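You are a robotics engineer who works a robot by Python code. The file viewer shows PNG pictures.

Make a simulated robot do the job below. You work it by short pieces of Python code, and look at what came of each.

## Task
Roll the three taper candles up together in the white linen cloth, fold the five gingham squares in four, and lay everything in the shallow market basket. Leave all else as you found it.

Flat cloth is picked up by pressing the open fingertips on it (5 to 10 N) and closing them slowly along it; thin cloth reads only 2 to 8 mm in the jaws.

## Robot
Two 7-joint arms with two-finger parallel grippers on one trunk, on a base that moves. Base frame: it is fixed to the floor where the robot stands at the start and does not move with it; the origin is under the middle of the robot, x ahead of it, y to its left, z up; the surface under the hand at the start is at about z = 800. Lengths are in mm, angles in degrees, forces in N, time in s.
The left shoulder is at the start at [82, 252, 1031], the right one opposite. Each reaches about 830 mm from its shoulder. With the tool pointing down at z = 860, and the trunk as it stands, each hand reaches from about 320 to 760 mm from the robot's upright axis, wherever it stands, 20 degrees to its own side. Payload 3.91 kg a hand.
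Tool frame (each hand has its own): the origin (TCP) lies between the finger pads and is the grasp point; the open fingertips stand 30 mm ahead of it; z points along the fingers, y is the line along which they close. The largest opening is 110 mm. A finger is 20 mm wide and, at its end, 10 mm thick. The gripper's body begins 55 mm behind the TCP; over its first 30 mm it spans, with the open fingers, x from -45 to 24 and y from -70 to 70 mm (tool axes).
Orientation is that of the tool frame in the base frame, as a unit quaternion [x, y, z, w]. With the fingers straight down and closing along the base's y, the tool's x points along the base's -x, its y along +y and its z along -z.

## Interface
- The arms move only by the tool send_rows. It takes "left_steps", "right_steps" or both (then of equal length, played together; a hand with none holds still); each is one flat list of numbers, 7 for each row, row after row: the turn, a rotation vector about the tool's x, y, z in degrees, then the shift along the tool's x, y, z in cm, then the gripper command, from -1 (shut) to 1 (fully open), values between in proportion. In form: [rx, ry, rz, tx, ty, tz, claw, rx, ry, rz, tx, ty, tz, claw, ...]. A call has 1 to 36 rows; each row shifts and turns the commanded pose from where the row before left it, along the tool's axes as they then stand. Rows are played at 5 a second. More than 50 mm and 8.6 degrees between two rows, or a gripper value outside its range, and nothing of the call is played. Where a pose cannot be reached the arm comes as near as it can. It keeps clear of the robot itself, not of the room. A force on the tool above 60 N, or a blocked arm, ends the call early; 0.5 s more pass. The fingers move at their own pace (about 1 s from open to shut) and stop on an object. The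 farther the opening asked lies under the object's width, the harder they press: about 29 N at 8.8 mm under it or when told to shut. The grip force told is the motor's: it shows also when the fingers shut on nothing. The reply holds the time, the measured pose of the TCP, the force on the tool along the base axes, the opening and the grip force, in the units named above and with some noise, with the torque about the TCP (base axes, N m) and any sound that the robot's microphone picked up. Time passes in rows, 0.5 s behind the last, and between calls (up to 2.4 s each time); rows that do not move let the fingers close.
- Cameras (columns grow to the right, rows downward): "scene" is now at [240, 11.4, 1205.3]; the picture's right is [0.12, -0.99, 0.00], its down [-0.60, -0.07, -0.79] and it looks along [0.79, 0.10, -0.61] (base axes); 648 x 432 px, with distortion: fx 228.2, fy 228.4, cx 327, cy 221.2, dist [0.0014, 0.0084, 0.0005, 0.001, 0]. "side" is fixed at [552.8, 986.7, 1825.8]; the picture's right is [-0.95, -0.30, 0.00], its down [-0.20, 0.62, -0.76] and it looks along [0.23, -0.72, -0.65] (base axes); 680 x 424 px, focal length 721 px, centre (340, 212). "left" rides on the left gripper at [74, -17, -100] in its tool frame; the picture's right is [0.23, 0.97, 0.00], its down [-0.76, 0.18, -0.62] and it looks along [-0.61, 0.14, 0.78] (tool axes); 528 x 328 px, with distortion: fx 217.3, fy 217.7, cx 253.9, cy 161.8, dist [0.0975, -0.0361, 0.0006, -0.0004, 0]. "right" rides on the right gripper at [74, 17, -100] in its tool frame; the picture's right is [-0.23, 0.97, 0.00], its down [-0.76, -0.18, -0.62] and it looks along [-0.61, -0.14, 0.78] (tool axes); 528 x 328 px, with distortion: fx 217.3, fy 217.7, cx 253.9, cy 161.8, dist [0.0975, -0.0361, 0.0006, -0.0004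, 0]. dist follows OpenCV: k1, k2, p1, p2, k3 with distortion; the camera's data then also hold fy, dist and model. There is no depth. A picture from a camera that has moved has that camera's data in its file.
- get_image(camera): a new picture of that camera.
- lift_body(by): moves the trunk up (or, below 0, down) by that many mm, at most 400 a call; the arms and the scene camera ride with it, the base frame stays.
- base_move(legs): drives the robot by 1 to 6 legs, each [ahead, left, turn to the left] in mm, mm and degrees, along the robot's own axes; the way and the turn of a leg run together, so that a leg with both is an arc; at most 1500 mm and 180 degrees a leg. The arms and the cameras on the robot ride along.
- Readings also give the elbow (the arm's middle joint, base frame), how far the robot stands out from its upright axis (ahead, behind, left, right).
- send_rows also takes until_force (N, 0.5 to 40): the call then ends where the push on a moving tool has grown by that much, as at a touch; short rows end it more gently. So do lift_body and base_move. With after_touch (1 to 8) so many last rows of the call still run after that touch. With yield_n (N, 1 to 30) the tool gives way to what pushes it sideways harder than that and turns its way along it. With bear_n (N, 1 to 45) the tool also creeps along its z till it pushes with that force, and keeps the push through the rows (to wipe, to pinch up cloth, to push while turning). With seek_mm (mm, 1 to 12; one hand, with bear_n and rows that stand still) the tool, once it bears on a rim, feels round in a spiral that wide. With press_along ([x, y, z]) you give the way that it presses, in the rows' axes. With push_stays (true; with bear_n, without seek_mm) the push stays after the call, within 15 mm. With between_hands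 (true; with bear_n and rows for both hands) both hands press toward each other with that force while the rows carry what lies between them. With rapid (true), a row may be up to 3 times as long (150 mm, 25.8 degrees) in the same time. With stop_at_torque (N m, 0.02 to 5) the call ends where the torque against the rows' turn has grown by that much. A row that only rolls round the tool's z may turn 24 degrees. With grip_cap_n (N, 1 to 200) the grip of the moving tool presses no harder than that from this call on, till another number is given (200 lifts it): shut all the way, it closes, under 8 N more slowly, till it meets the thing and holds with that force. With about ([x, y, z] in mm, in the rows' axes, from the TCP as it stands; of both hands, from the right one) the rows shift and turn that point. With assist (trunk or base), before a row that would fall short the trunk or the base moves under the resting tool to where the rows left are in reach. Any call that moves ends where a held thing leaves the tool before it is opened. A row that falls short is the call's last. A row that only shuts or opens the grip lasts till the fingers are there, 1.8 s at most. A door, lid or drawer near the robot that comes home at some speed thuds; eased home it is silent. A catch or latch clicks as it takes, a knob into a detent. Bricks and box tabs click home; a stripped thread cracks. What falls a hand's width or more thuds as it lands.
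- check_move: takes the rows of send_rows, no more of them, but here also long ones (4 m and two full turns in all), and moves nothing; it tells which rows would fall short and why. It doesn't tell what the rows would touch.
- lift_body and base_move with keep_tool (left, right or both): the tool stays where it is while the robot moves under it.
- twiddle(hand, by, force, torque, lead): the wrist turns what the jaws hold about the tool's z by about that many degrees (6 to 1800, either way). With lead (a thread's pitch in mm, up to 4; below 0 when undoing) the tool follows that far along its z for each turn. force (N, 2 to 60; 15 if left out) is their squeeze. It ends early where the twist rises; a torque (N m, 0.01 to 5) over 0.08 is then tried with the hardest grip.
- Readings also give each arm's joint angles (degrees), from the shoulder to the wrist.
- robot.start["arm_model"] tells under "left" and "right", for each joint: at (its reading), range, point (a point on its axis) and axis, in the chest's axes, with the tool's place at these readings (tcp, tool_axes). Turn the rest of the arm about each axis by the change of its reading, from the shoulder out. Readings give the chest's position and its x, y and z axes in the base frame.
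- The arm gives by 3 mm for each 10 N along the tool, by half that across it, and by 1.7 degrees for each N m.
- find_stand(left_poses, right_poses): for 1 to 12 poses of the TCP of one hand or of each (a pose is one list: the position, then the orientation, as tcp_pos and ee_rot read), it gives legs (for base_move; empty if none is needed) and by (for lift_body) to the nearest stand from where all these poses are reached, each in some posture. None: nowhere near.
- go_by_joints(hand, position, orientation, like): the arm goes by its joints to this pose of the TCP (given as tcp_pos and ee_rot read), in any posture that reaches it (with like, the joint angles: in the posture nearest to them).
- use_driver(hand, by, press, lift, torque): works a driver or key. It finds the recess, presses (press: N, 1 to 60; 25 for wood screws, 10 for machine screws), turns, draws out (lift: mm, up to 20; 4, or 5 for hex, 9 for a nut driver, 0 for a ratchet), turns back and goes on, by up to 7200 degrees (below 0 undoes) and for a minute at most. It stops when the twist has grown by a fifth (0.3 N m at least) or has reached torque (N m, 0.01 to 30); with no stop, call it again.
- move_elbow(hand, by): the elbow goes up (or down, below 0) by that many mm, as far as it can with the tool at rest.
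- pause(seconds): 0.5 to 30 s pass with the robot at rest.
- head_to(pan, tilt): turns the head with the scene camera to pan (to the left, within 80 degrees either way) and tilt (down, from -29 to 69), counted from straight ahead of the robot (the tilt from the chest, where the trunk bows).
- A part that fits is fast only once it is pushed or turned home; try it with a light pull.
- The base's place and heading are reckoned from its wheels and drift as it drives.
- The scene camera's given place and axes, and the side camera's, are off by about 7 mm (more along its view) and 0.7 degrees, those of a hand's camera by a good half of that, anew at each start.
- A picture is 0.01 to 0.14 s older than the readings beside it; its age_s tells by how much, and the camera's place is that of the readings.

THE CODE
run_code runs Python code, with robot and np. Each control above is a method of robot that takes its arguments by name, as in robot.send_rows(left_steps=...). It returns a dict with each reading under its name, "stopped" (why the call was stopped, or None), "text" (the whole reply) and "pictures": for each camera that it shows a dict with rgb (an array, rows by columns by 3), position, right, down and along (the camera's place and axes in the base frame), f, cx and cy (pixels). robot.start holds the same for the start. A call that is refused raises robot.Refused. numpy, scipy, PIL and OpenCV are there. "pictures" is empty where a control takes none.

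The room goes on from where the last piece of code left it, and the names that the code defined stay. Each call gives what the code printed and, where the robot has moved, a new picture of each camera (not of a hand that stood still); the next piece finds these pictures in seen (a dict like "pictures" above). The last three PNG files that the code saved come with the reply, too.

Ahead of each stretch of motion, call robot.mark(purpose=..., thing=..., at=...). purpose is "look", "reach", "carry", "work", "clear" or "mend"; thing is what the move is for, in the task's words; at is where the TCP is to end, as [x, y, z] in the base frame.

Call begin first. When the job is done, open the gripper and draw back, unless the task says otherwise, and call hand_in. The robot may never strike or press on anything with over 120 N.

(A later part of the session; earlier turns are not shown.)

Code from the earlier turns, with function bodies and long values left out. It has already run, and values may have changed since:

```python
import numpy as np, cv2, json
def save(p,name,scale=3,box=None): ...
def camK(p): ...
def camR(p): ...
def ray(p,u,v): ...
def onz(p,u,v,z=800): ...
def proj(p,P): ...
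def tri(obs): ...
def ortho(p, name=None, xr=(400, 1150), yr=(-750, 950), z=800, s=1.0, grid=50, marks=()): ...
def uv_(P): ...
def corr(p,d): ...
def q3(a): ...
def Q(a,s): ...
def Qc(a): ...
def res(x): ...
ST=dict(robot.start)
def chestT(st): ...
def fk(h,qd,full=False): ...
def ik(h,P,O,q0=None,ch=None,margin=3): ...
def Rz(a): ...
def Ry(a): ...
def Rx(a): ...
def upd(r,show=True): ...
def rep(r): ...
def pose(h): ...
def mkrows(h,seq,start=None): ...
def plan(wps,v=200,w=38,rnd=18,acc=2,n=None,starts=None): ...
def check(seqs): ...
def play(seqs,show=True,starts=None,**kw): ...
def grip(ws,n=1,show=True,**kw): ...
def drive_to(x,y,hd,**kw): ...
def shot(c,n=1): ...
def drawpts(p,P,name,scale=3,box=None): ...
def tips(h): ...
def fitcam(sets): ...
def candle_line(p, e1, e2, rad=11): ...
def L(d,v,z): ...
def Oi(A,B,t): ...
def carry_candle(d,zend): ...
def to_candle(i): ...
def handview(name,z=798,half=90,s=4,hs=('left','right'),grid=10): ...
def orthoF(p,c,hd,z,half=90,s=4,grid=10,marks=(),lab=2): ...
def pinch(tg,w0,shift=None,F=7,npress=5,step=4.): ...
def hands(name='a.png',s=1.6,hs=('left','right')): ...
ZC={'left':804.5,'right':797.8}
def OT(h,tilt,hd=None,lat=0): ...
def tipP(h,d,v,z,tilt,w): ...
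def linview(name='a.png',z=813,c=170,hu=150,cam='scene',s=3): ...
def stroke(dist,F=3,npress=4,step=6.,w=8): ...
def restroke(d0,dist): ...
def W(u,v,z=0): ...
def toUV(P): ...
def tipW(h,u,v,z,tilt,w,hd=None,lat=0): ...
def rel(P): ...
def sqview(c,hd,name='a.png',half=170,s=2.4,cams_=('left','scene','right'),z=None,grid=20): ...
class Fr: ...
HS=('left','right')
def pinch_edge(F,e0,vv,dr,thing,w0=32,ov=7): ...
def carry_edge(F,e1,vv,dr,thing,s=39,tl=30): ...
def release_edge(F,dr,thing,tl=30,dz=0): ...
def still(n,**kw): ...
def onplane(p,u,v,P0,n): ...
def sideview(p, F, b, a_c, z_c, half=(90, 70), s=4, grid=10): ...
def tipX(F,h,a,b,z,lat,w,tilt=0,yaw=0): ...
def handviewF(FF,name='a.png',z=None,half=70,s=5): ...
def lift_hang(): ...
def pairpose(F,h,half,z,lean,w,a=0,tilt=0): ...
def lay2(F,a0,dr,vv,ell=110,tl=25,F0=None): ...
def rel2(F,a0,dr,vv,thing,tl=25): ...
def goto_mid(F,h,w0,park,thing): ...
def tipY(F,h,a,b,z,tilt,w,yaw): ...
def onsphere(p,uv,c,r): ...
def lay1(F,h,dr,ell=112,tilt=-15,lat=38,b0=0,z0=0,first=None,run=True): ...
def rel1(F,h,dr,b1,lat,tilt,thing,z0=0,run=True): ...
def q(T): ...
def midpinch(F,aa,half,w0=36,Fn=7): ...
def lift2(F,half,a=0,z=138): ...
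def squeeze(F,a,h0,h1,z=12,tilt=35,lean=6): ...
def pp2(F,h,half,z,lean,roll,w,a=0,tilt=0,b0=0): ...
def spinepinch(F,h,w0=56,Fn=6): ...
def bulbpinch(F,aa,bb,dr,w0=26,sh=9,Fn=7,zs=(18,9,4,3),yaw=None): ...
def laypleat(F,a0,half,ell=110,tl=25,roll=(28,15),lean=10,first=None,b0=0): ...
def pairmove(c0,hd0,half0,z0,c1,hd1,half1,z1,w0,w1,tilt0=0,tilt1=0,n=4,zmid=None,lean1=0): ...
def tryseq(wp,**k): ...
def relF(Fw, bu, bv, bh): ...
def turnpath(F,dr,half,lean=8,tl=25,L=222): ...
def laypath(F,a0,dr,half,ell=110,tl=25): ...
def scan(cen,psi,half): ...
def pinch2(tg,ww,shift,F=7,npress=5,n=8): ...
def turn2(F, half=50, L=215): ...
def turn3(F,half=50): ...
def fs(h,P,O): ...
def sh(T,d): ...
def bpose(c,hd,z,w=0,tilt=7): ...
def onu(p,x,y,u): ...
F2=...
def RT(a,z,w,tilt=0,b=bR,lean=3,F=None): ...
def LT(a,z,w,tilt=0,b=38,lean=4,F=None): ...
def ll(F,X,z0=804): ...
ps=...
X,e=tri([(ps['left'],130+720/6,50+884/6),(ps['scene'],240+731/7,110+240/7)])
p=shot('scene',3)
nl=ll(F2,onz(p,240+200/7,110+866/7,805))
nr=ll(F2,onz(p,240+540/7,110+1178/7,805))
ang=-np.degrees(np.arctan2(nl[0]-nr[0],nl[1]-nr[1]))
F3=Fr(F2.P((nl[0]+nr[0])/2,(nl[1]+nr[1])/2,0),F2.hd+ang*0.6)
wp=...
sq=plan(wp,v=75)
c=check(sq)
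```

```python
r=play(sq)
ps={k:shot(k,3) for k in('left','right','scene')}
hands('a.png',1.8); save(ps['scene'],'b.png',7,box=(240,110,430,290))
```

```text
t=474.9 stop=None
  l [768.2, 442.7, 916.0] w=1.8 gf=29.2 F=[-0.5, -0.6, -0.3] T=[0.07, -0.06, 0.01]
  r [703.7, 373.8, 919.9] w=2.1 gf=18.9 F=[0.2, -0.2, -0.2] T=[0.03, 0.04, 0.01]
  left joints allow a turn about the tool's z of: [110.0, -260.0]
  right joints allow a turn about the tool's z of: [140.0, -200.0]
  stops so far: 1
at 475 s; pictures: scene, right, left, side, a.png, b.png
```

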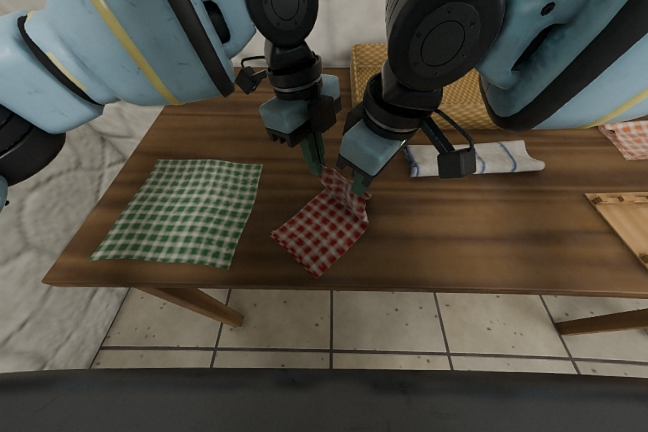

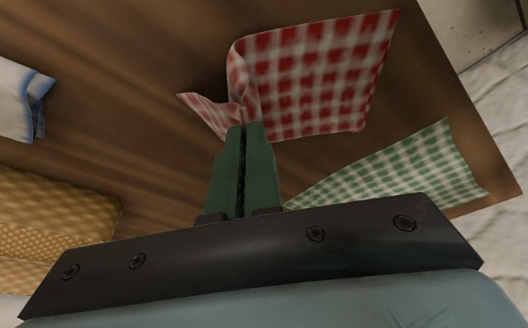

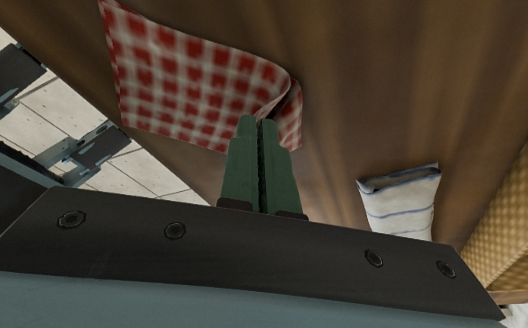

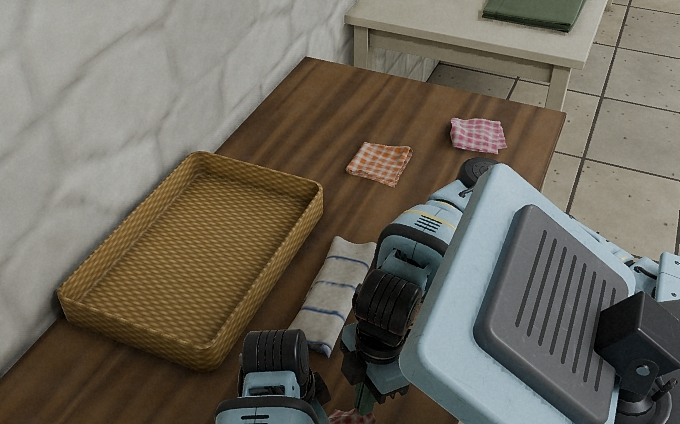

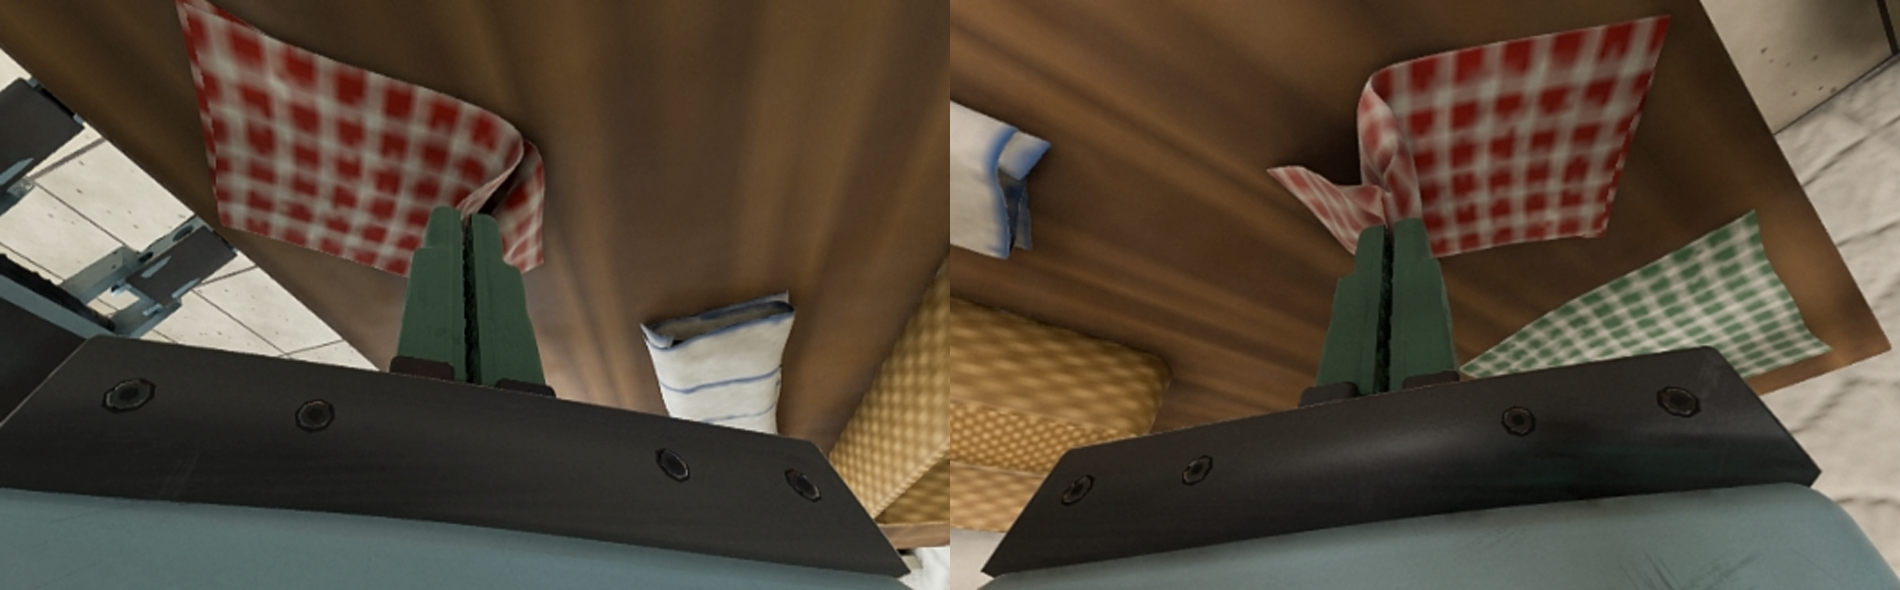

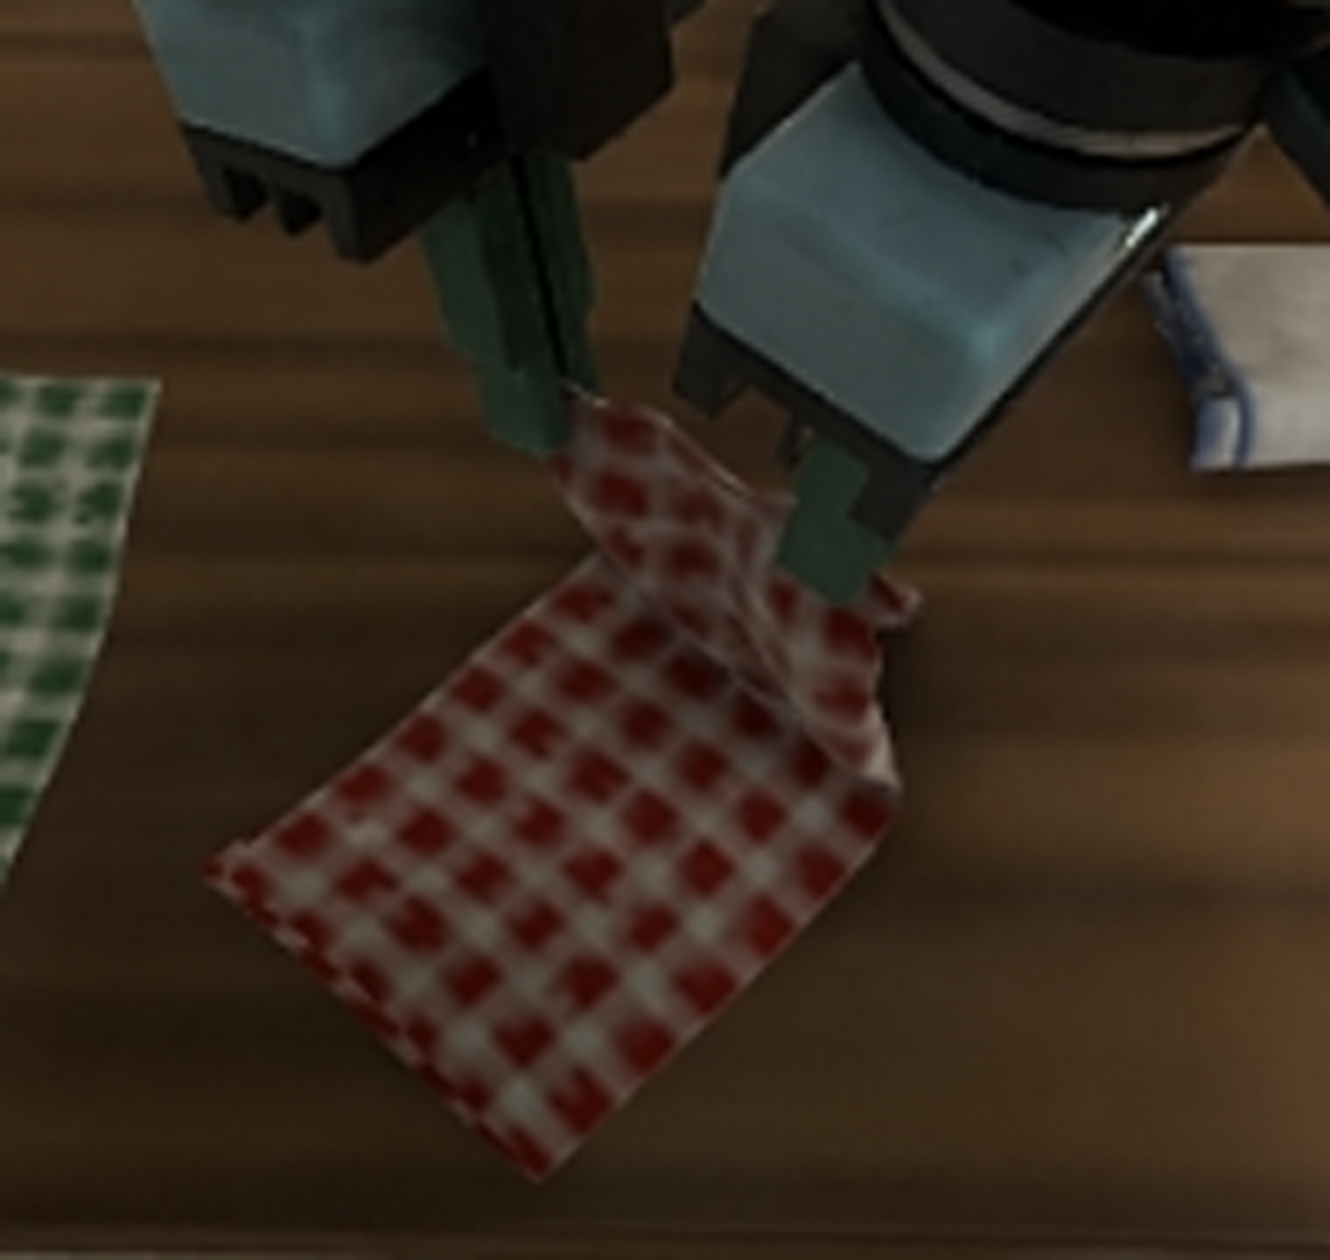

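```python
F4=Fr(F3.c,F2.hd-9.8)
pts=[(100,80,7),(56,54,16),(30,28,24),(21,14,28)]
wp={'right':[RT(a+1,z+ (6 if i==0 else 2 if i==1 else 0),0,t,b=-39.5,lean=8,F=F4) for i,(a,z,t) in enumerate(pts)],'left':[LT(a,z-(3 if i<2 else 0),0,t,b=47.5,lean=9,F=F4) for i,(a,z,t) in enumerate(pts)]}
sq=plan(wp,v=[90,100,90,60]); c=check(sq); print(c)
if 'every row' in c:
    play(sq)
    hands('a.png',1.8); save(shot('scene',2),'b.png',7,box=(240,130,430,310))
```

```text
every row is in reach
t=477.3 stop=None
  l [686.9, 524.4, 844.2] w=1.8 gf=29.1 F=[-0.4, 0.2, -0.2] T=[-0.01, -0.02, 0.02]
  r [616.7, 459.8, 837.9] w=1.9 gf=18.8 F=[0.2, 0.1, -0.1] T=[0.01, 0.0, -0.02]
  left joints allow a turn about the tool's z of: [130.0, -240.0]
  right joints allow a turn about the tool's z of: [100.0, -240.0]
  stops so far: 1
at 477 s; pictures: scene, right, left, side, a.png, b.png
```

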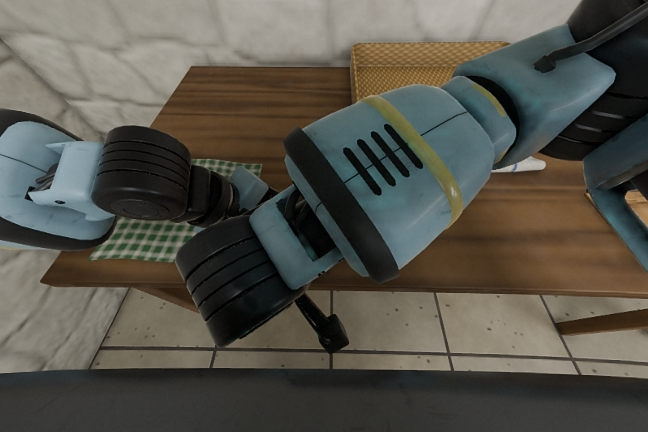

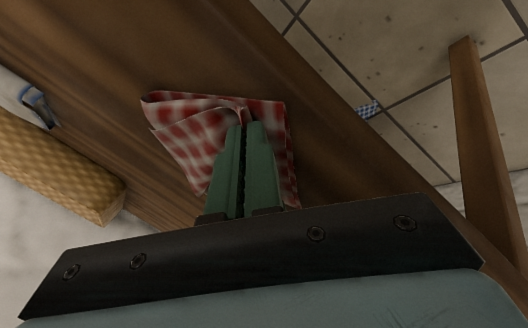

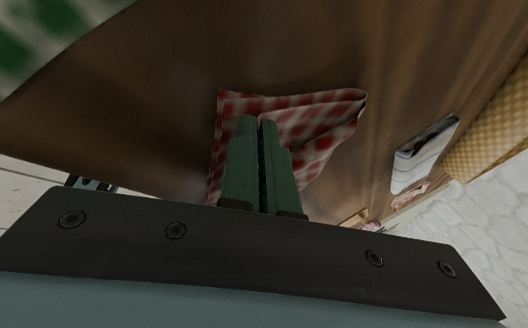

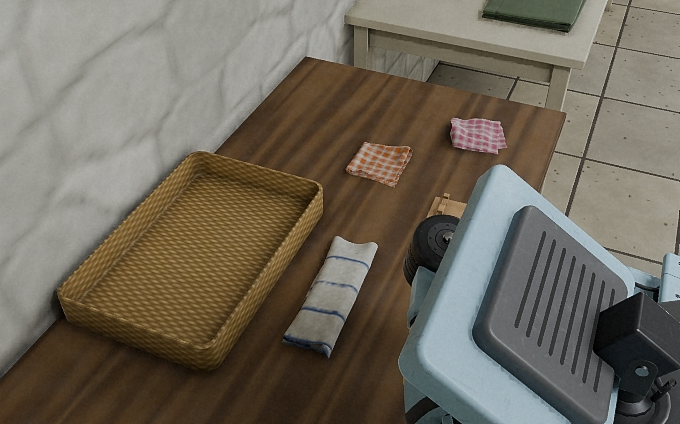

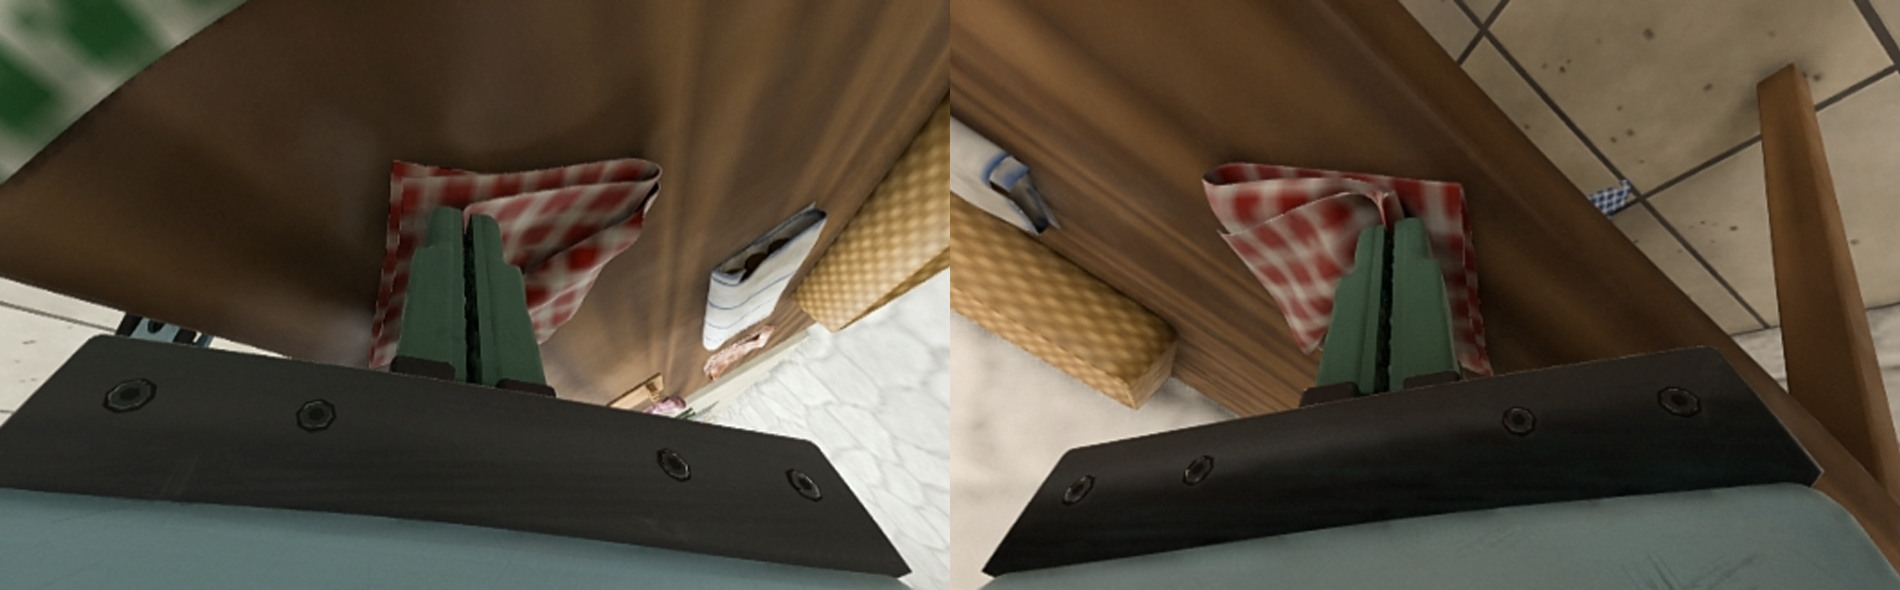

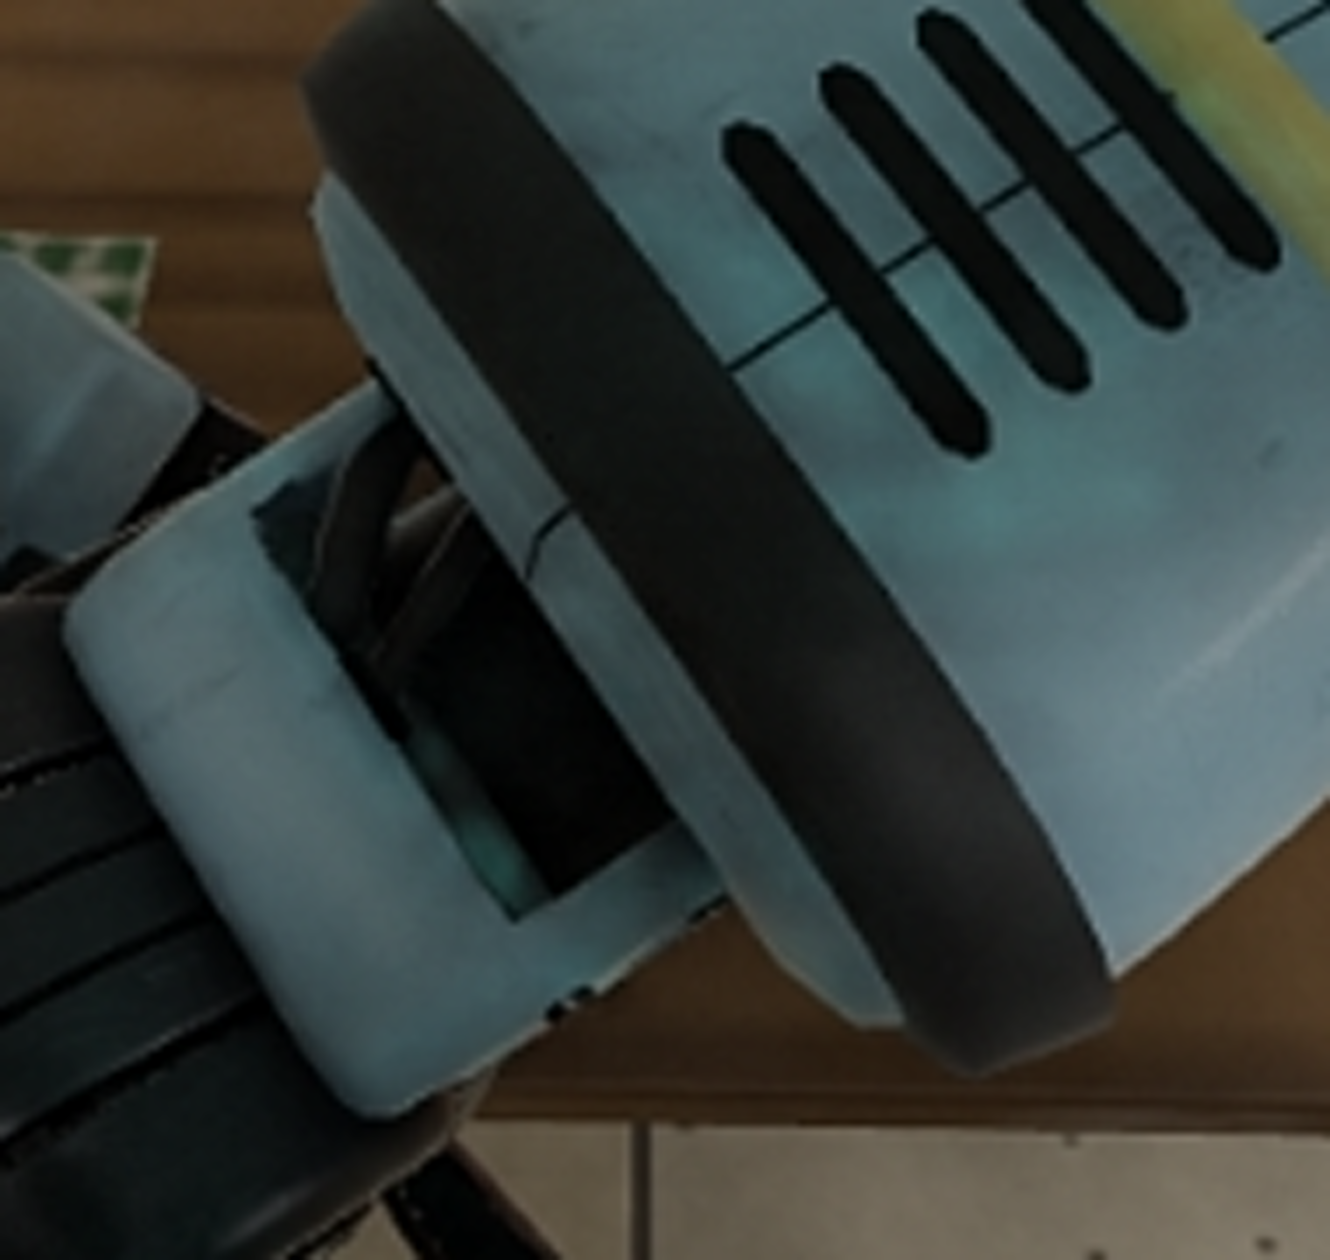

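```python
robot.mark(purpose='clear',thing='red gingham square',at=list(RT(30,80,30,0,b=-52,F=F4)[0]))
rp=[(20,15,28,14),(17,17,28,24),(12,23,27,28),(9,35,24,30),(12,50,18,32),(22,66,11,32),(36,80,5,32),(46,90,0,32)]
sq={'right':[RT(a+1,z,w,t,b=-39.5-max(0,i-3)*4,lean=8,F=F4) for i,(a,z,t,w) in enumerate(rp)],'left':[LT(a,z,w,t,b=47.5+max(0,i-3)*4,lean=9,F=F4) for i,(a,z,t,w) in enumerate(rp)]}
c=check(sq); print(c)
if 'every row' in c:
    play(sq)
    ps=sqview(F4.P(60,0,0),F4.hd,'a.png',half=100,s=3.3); hands('b.png',1.8)
```

```text
every row is in reach
t=479.9 stop=None
  l [724.8, 505.6, 923.8] w=31.8 gf=0.0 F=[-0.6, -0.2, -0.2] T=[0.03, -0.07, -0.01]
  r [629.2, 420.4, 918.2] w=31.8 gf=0.1 F=[0.4, 0.0, -0.1] T=[0.01, 0.06, 0.0]
  left joints allow a turn about the tool's z of: [120.0, -250.0]
  right joints allow a turn about the tool's z of: [120.0, -220.0]
  stops so far: 1
at 480 s; pictures: scene, right, left, side, a.png, b.png
```

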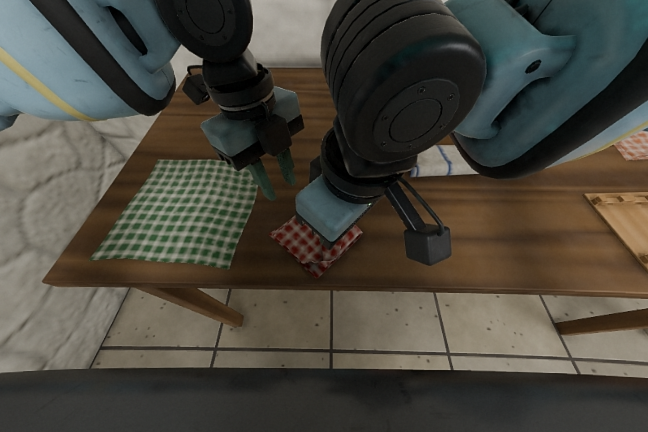

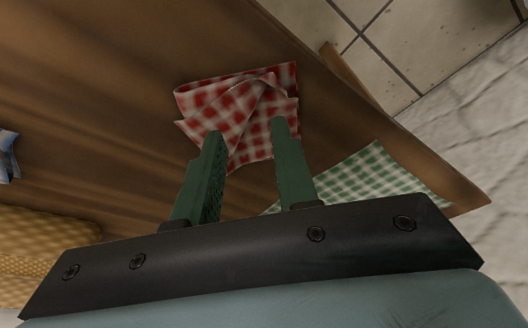

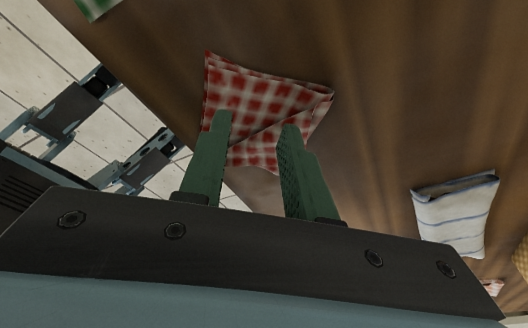

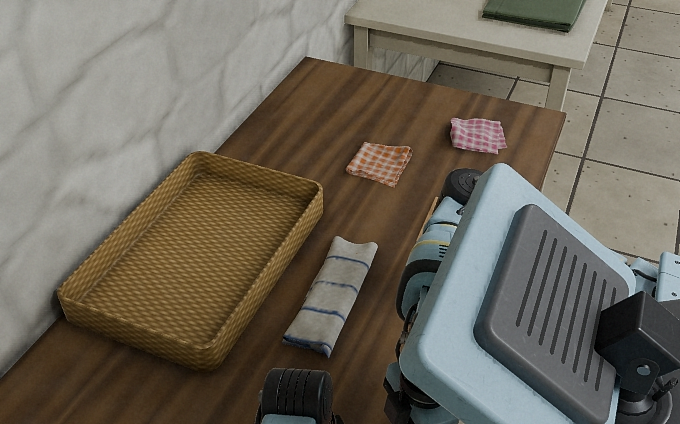

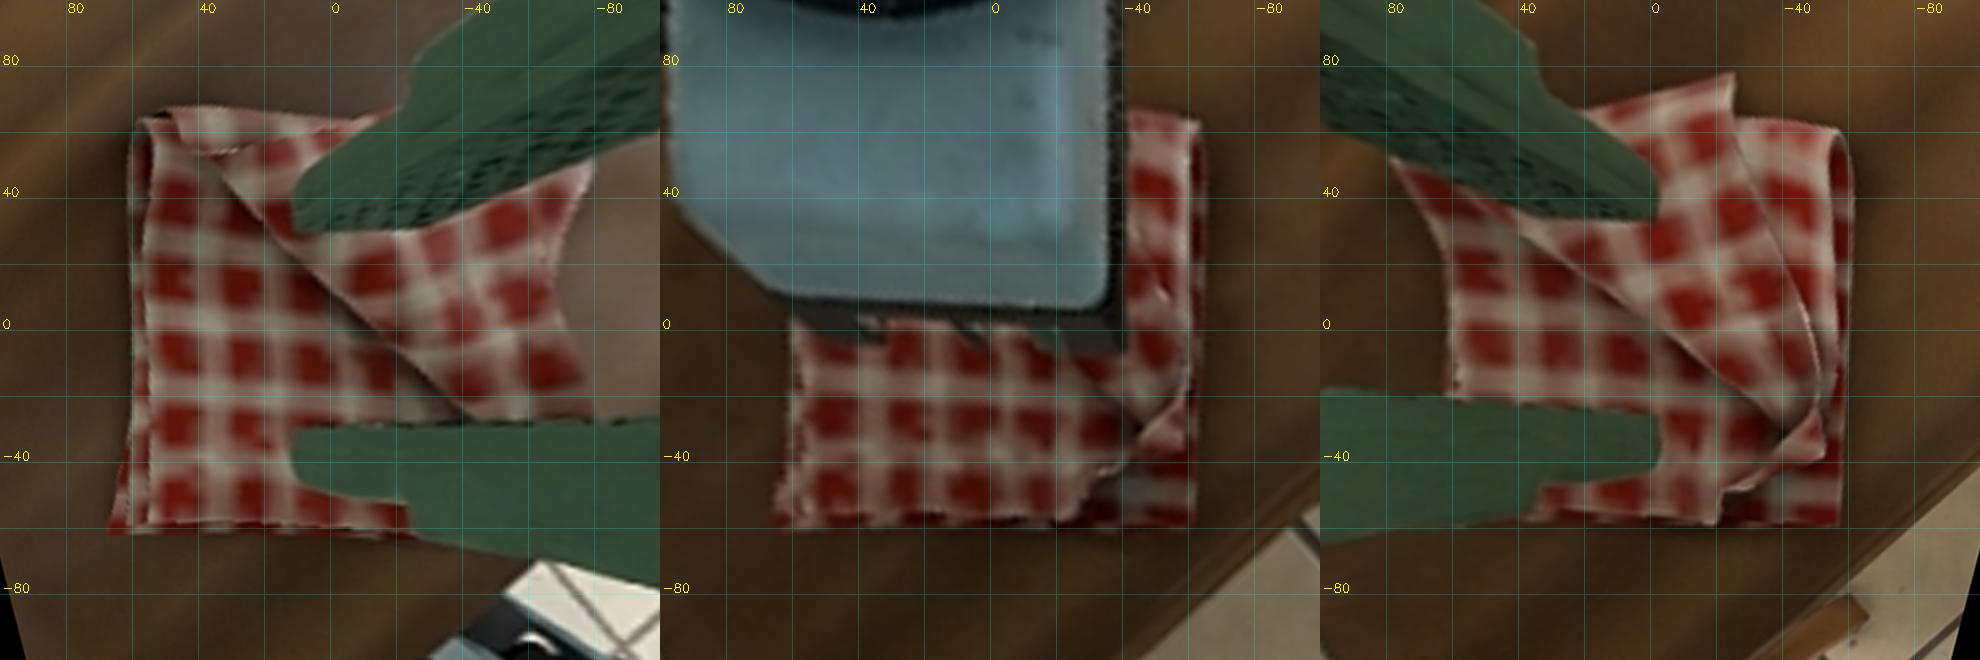

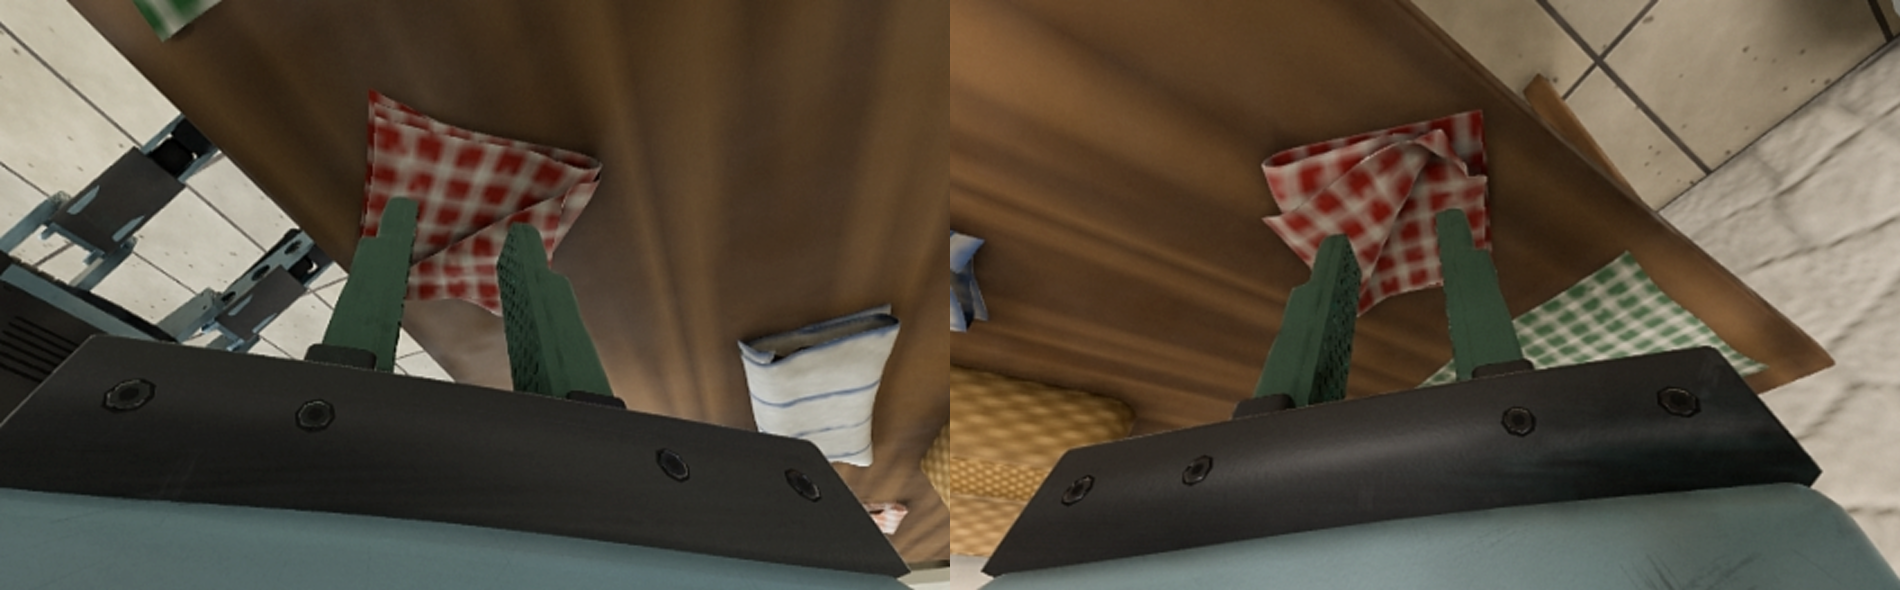

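```python
pR0=ps['right']; pL0=ps['left']
x0,y0,h0=ST['robot x, y, heading']; FR=Fr(np.array([x0,y0,0]),h0)
F5=Fr(F4.P(130,-44,0),F4.hd-38.4)
robot.mark(purpose='reach',thing='red gingham square (turned-back corner)',at=list(F5.tip('left',-8,0,20,-25,30)[0]))
wp={'right':[FR.tip('right',450,-130,130,0,36),FR.tip('right',470,-290,160,0,36)],'left':[pp2(Fr(F4.P(75,35,0),F4.hd-14),'left',0,86,4,0,32,tilt=-5),F5.tip('left',6,0,62,-22,34)]}
sq=plan(wp,v=220,w=40); c=check(sq); print(len(sq['left']),c)
if 'every row' in c:
    play(sq)
    ps={k:shot(k,3) for k in('left','scene')}
    save(ps['left'],'a.png',5,box=(110,20,410,230)); save(ps['scene'],'b.png',8,box=(250,170,410,300)); save(pR0,'c.png',8,box=(160,40,320,190))
```

```text
11 every row is in reach
t=483.3 stop=None
  l [697.8, 350.9, 895.3] w=34.7 gf=0.0 F=[-0.7, -0.6, 0.0] T=[0.08, -0.1, -0.06]
  r [685.9, 132.3, 987.4] w=34.9 gf=0.0 F=[0.1, 0.0, -0.1] T=[0.0, 0.01, 0.0]
  left joints allow a turn about the tool's z of: [80.0, -10.0]
  right joints allow a turn about the tool's z of: [210.0, -140.0]
  stops so far: 1
at 483 s; pictures: scene, right, left, side, a.png, b.png, c.png
```

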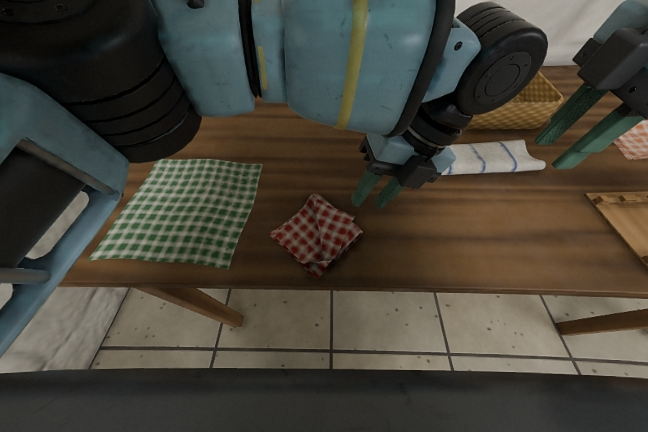

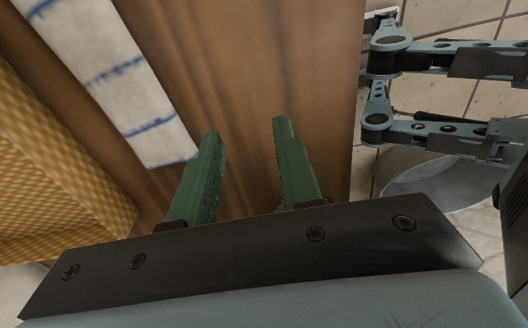

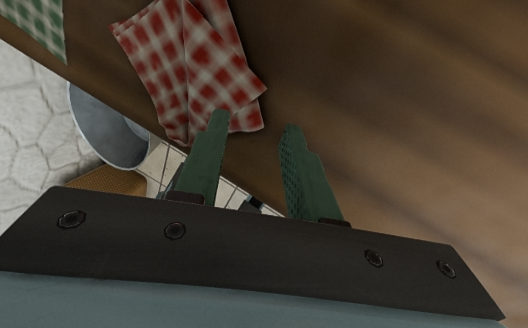

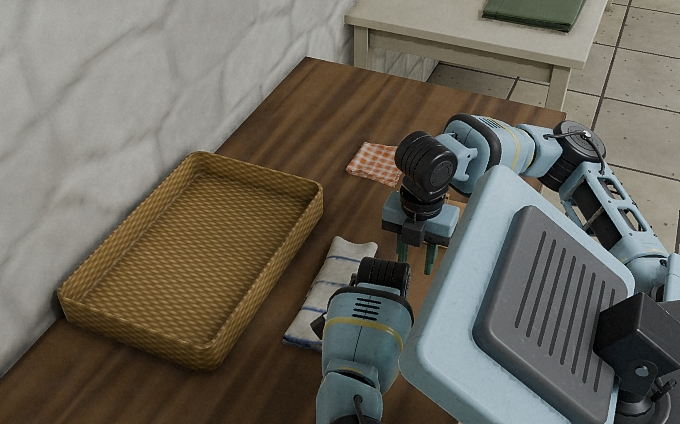

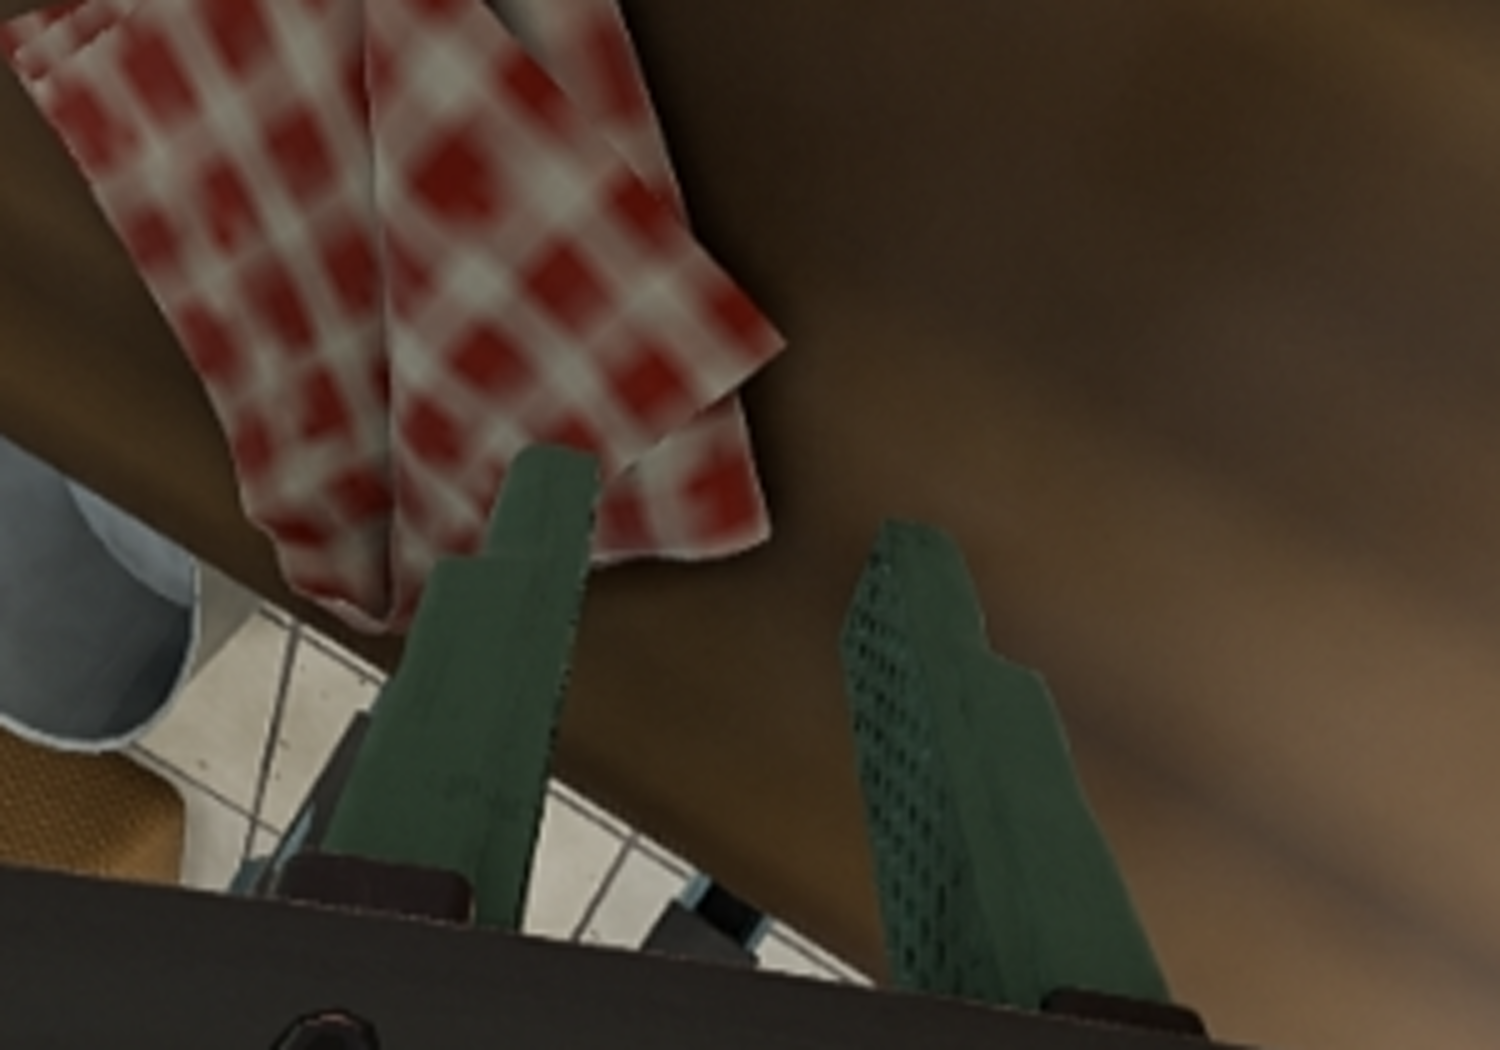

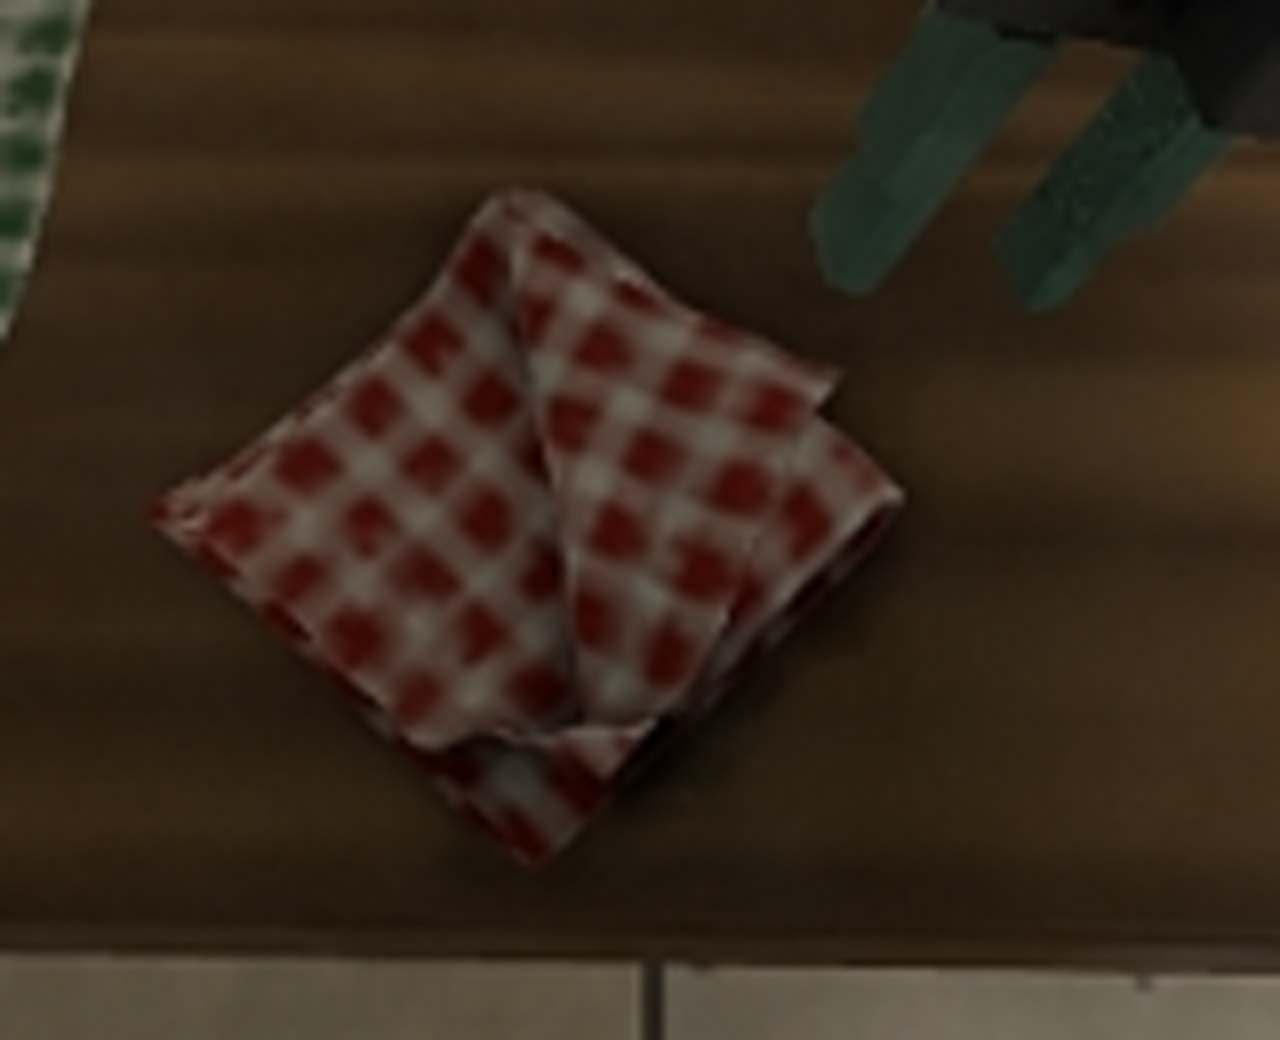

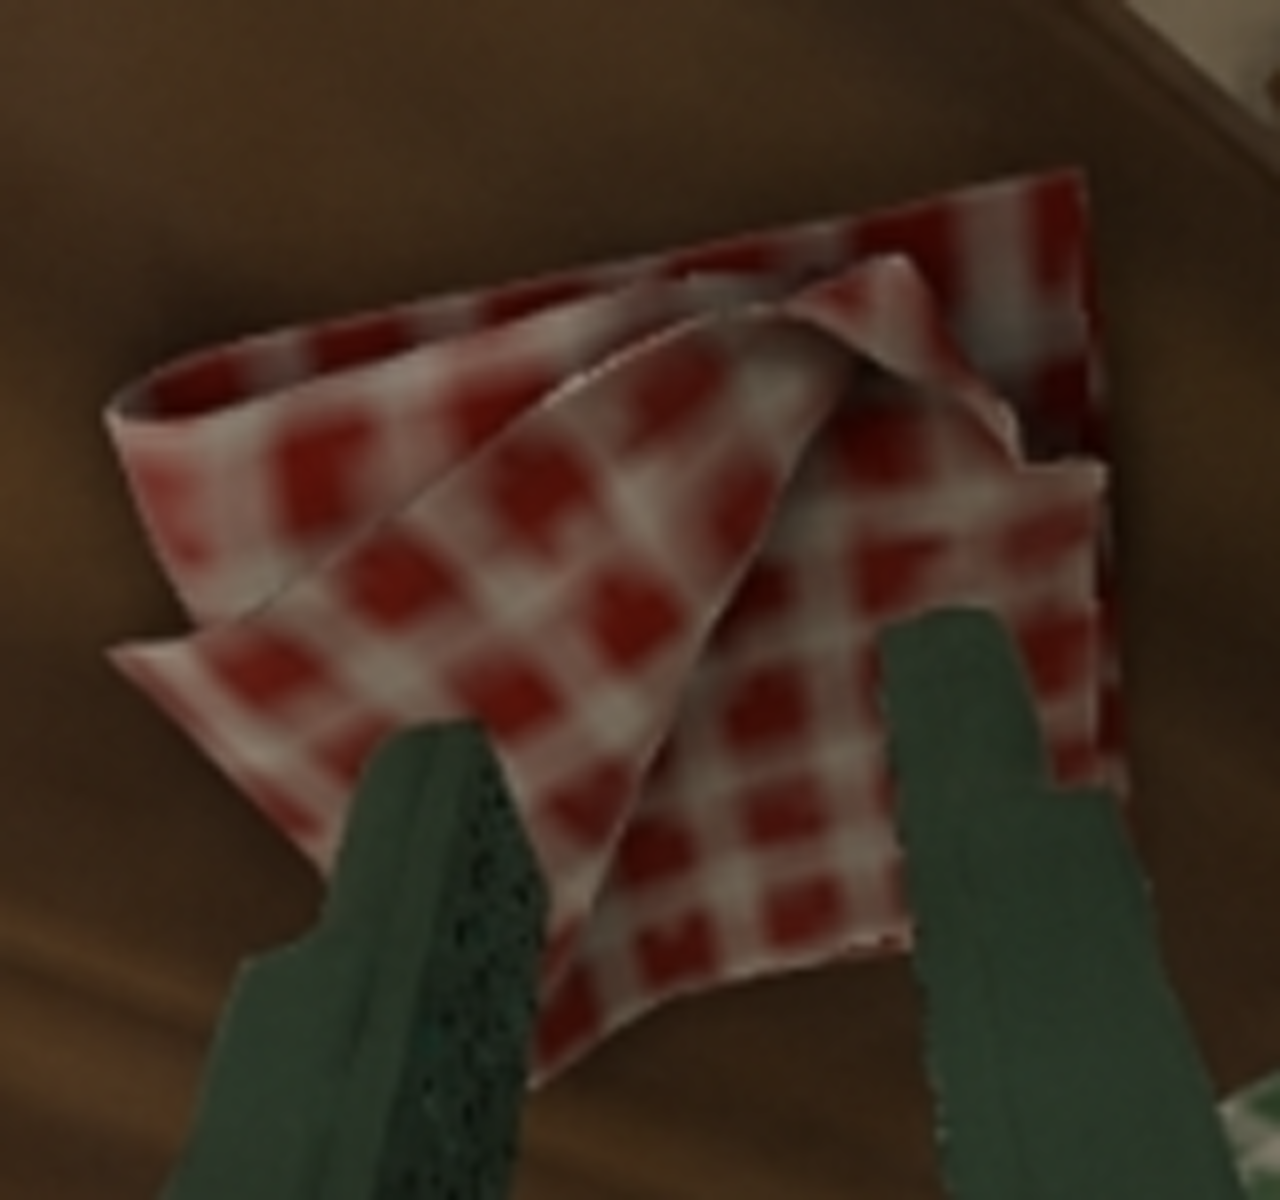

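```python
L=lambda x,y:(ps['left'],110+x/5,20+y/5); S=lambda x,y:(ps['scene'],250+x/8,170+y/8); Rr=lambda x,y:(pR0,160+x/8,40+y/8)
for nm,o in dict(corner=[L(787,345),S(840,370)],cornerLR=[L(787,345),Rr(106,655)],chk1=[L(650,385),S(770,405)],chk2=[L(565,285),S(692,380)],chk3=[L(490,355),S(655,455)],chk4=[L(455,180),S(605,348)],foldR=[L(770,535),S(902,495)],nl=[L(25,70),S(175,520)]).items():
    X,e=tri(o); print(nm,'F5',ll(F5,X),'F4',ll(F4,X),np.round(e,1))
```

```text
corner F5 [-4.2  8.4 12.9] F4 [131.9 -34.9  12.9] [1. 1.]
cornerLR F5 [-6.4  7.7  9.5] F4 [129.7 -34.    9.5] [0.6 0.6]
chk1 F5 [-23.4  -3.1  19.9] F4 [109.7 -31.9  19.9] [0.5 0.5]
chk2 F5 [-40.2   6.9  19.9] F4 [102.7 -13.6  19.9] [1. 1.]
chk3 F5 [-52.5 -10.2  18.3] F4 [ 82.5 -19.4  18.3] [1.7 1.7]
chk4 F5 [-59.   16.8  23.2] F4 [94.2  5.8 23.2] [1. 1.]
foldR F5 [  2.1 -25.7  10.6] F4 [115.7 -65.4  10.6] [1.6 1.6]
nl F5 [-162.5   -0.6    2. ] F4 [ 2.2 56.5  2. ] [0.7 0.7]
at 483 s; pictures: none, as the robot has not moved
```

```python
def hook(a,z,b,t=-20,w=96):
    th=np.radians(t); return F5.tip('left',a-w/2*np.cos(th),b,z-w/2*np.sin(th),t,w)
robot.mark(purpose='work',thing='red gingham square (turn the outer corner over)',at=list(hook(-128,36,4)[0]))
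s1=[hook(18,46,5,-21,56),hook(12,32,9,-20,80),hook(9,18,12),hook(7,7,12),hook(4,4.5,12),hook(-3,4.5,12),hook(-9,4.5,12),hook(-12,7,12),hook(-14,13,12),hook(-18,20,11),hook(-24,28,10),hook(-33,35,9)]
c=check({'left':s1}); print(c)
print(check({'left':s1+[hook(-52,45,7),hook(-78,48,5),hook(-105,43,4),hook(-128,38,4)]}))
if 'every row' in c:
    play({'left':s1})
    save(shot('left',2),'a.png',3); save(shot('scene',2),'b.png',8,box=(250,150,410,300))
```

```text
every row is in reach
every row is in reach
t=486.2 stop=None
  l [702.2, 437.1, 884.4] w=95.8 gf=0.0 F=[-0.8, -0.7, 0.1] T=[0.09, -0.11, -0.05]
  r [686.0, 132.3, 987.3] w=34.9 gf=0.1 F=[0.0, 0.0, 0.0] T=[0.01, 0.0, 0.0]
  left joints allow a turn about the tool's z of: [80.0, -230.0]
  stops so far: 1
at 486 s; pictures: scene, left, side, a.png, b.png
```

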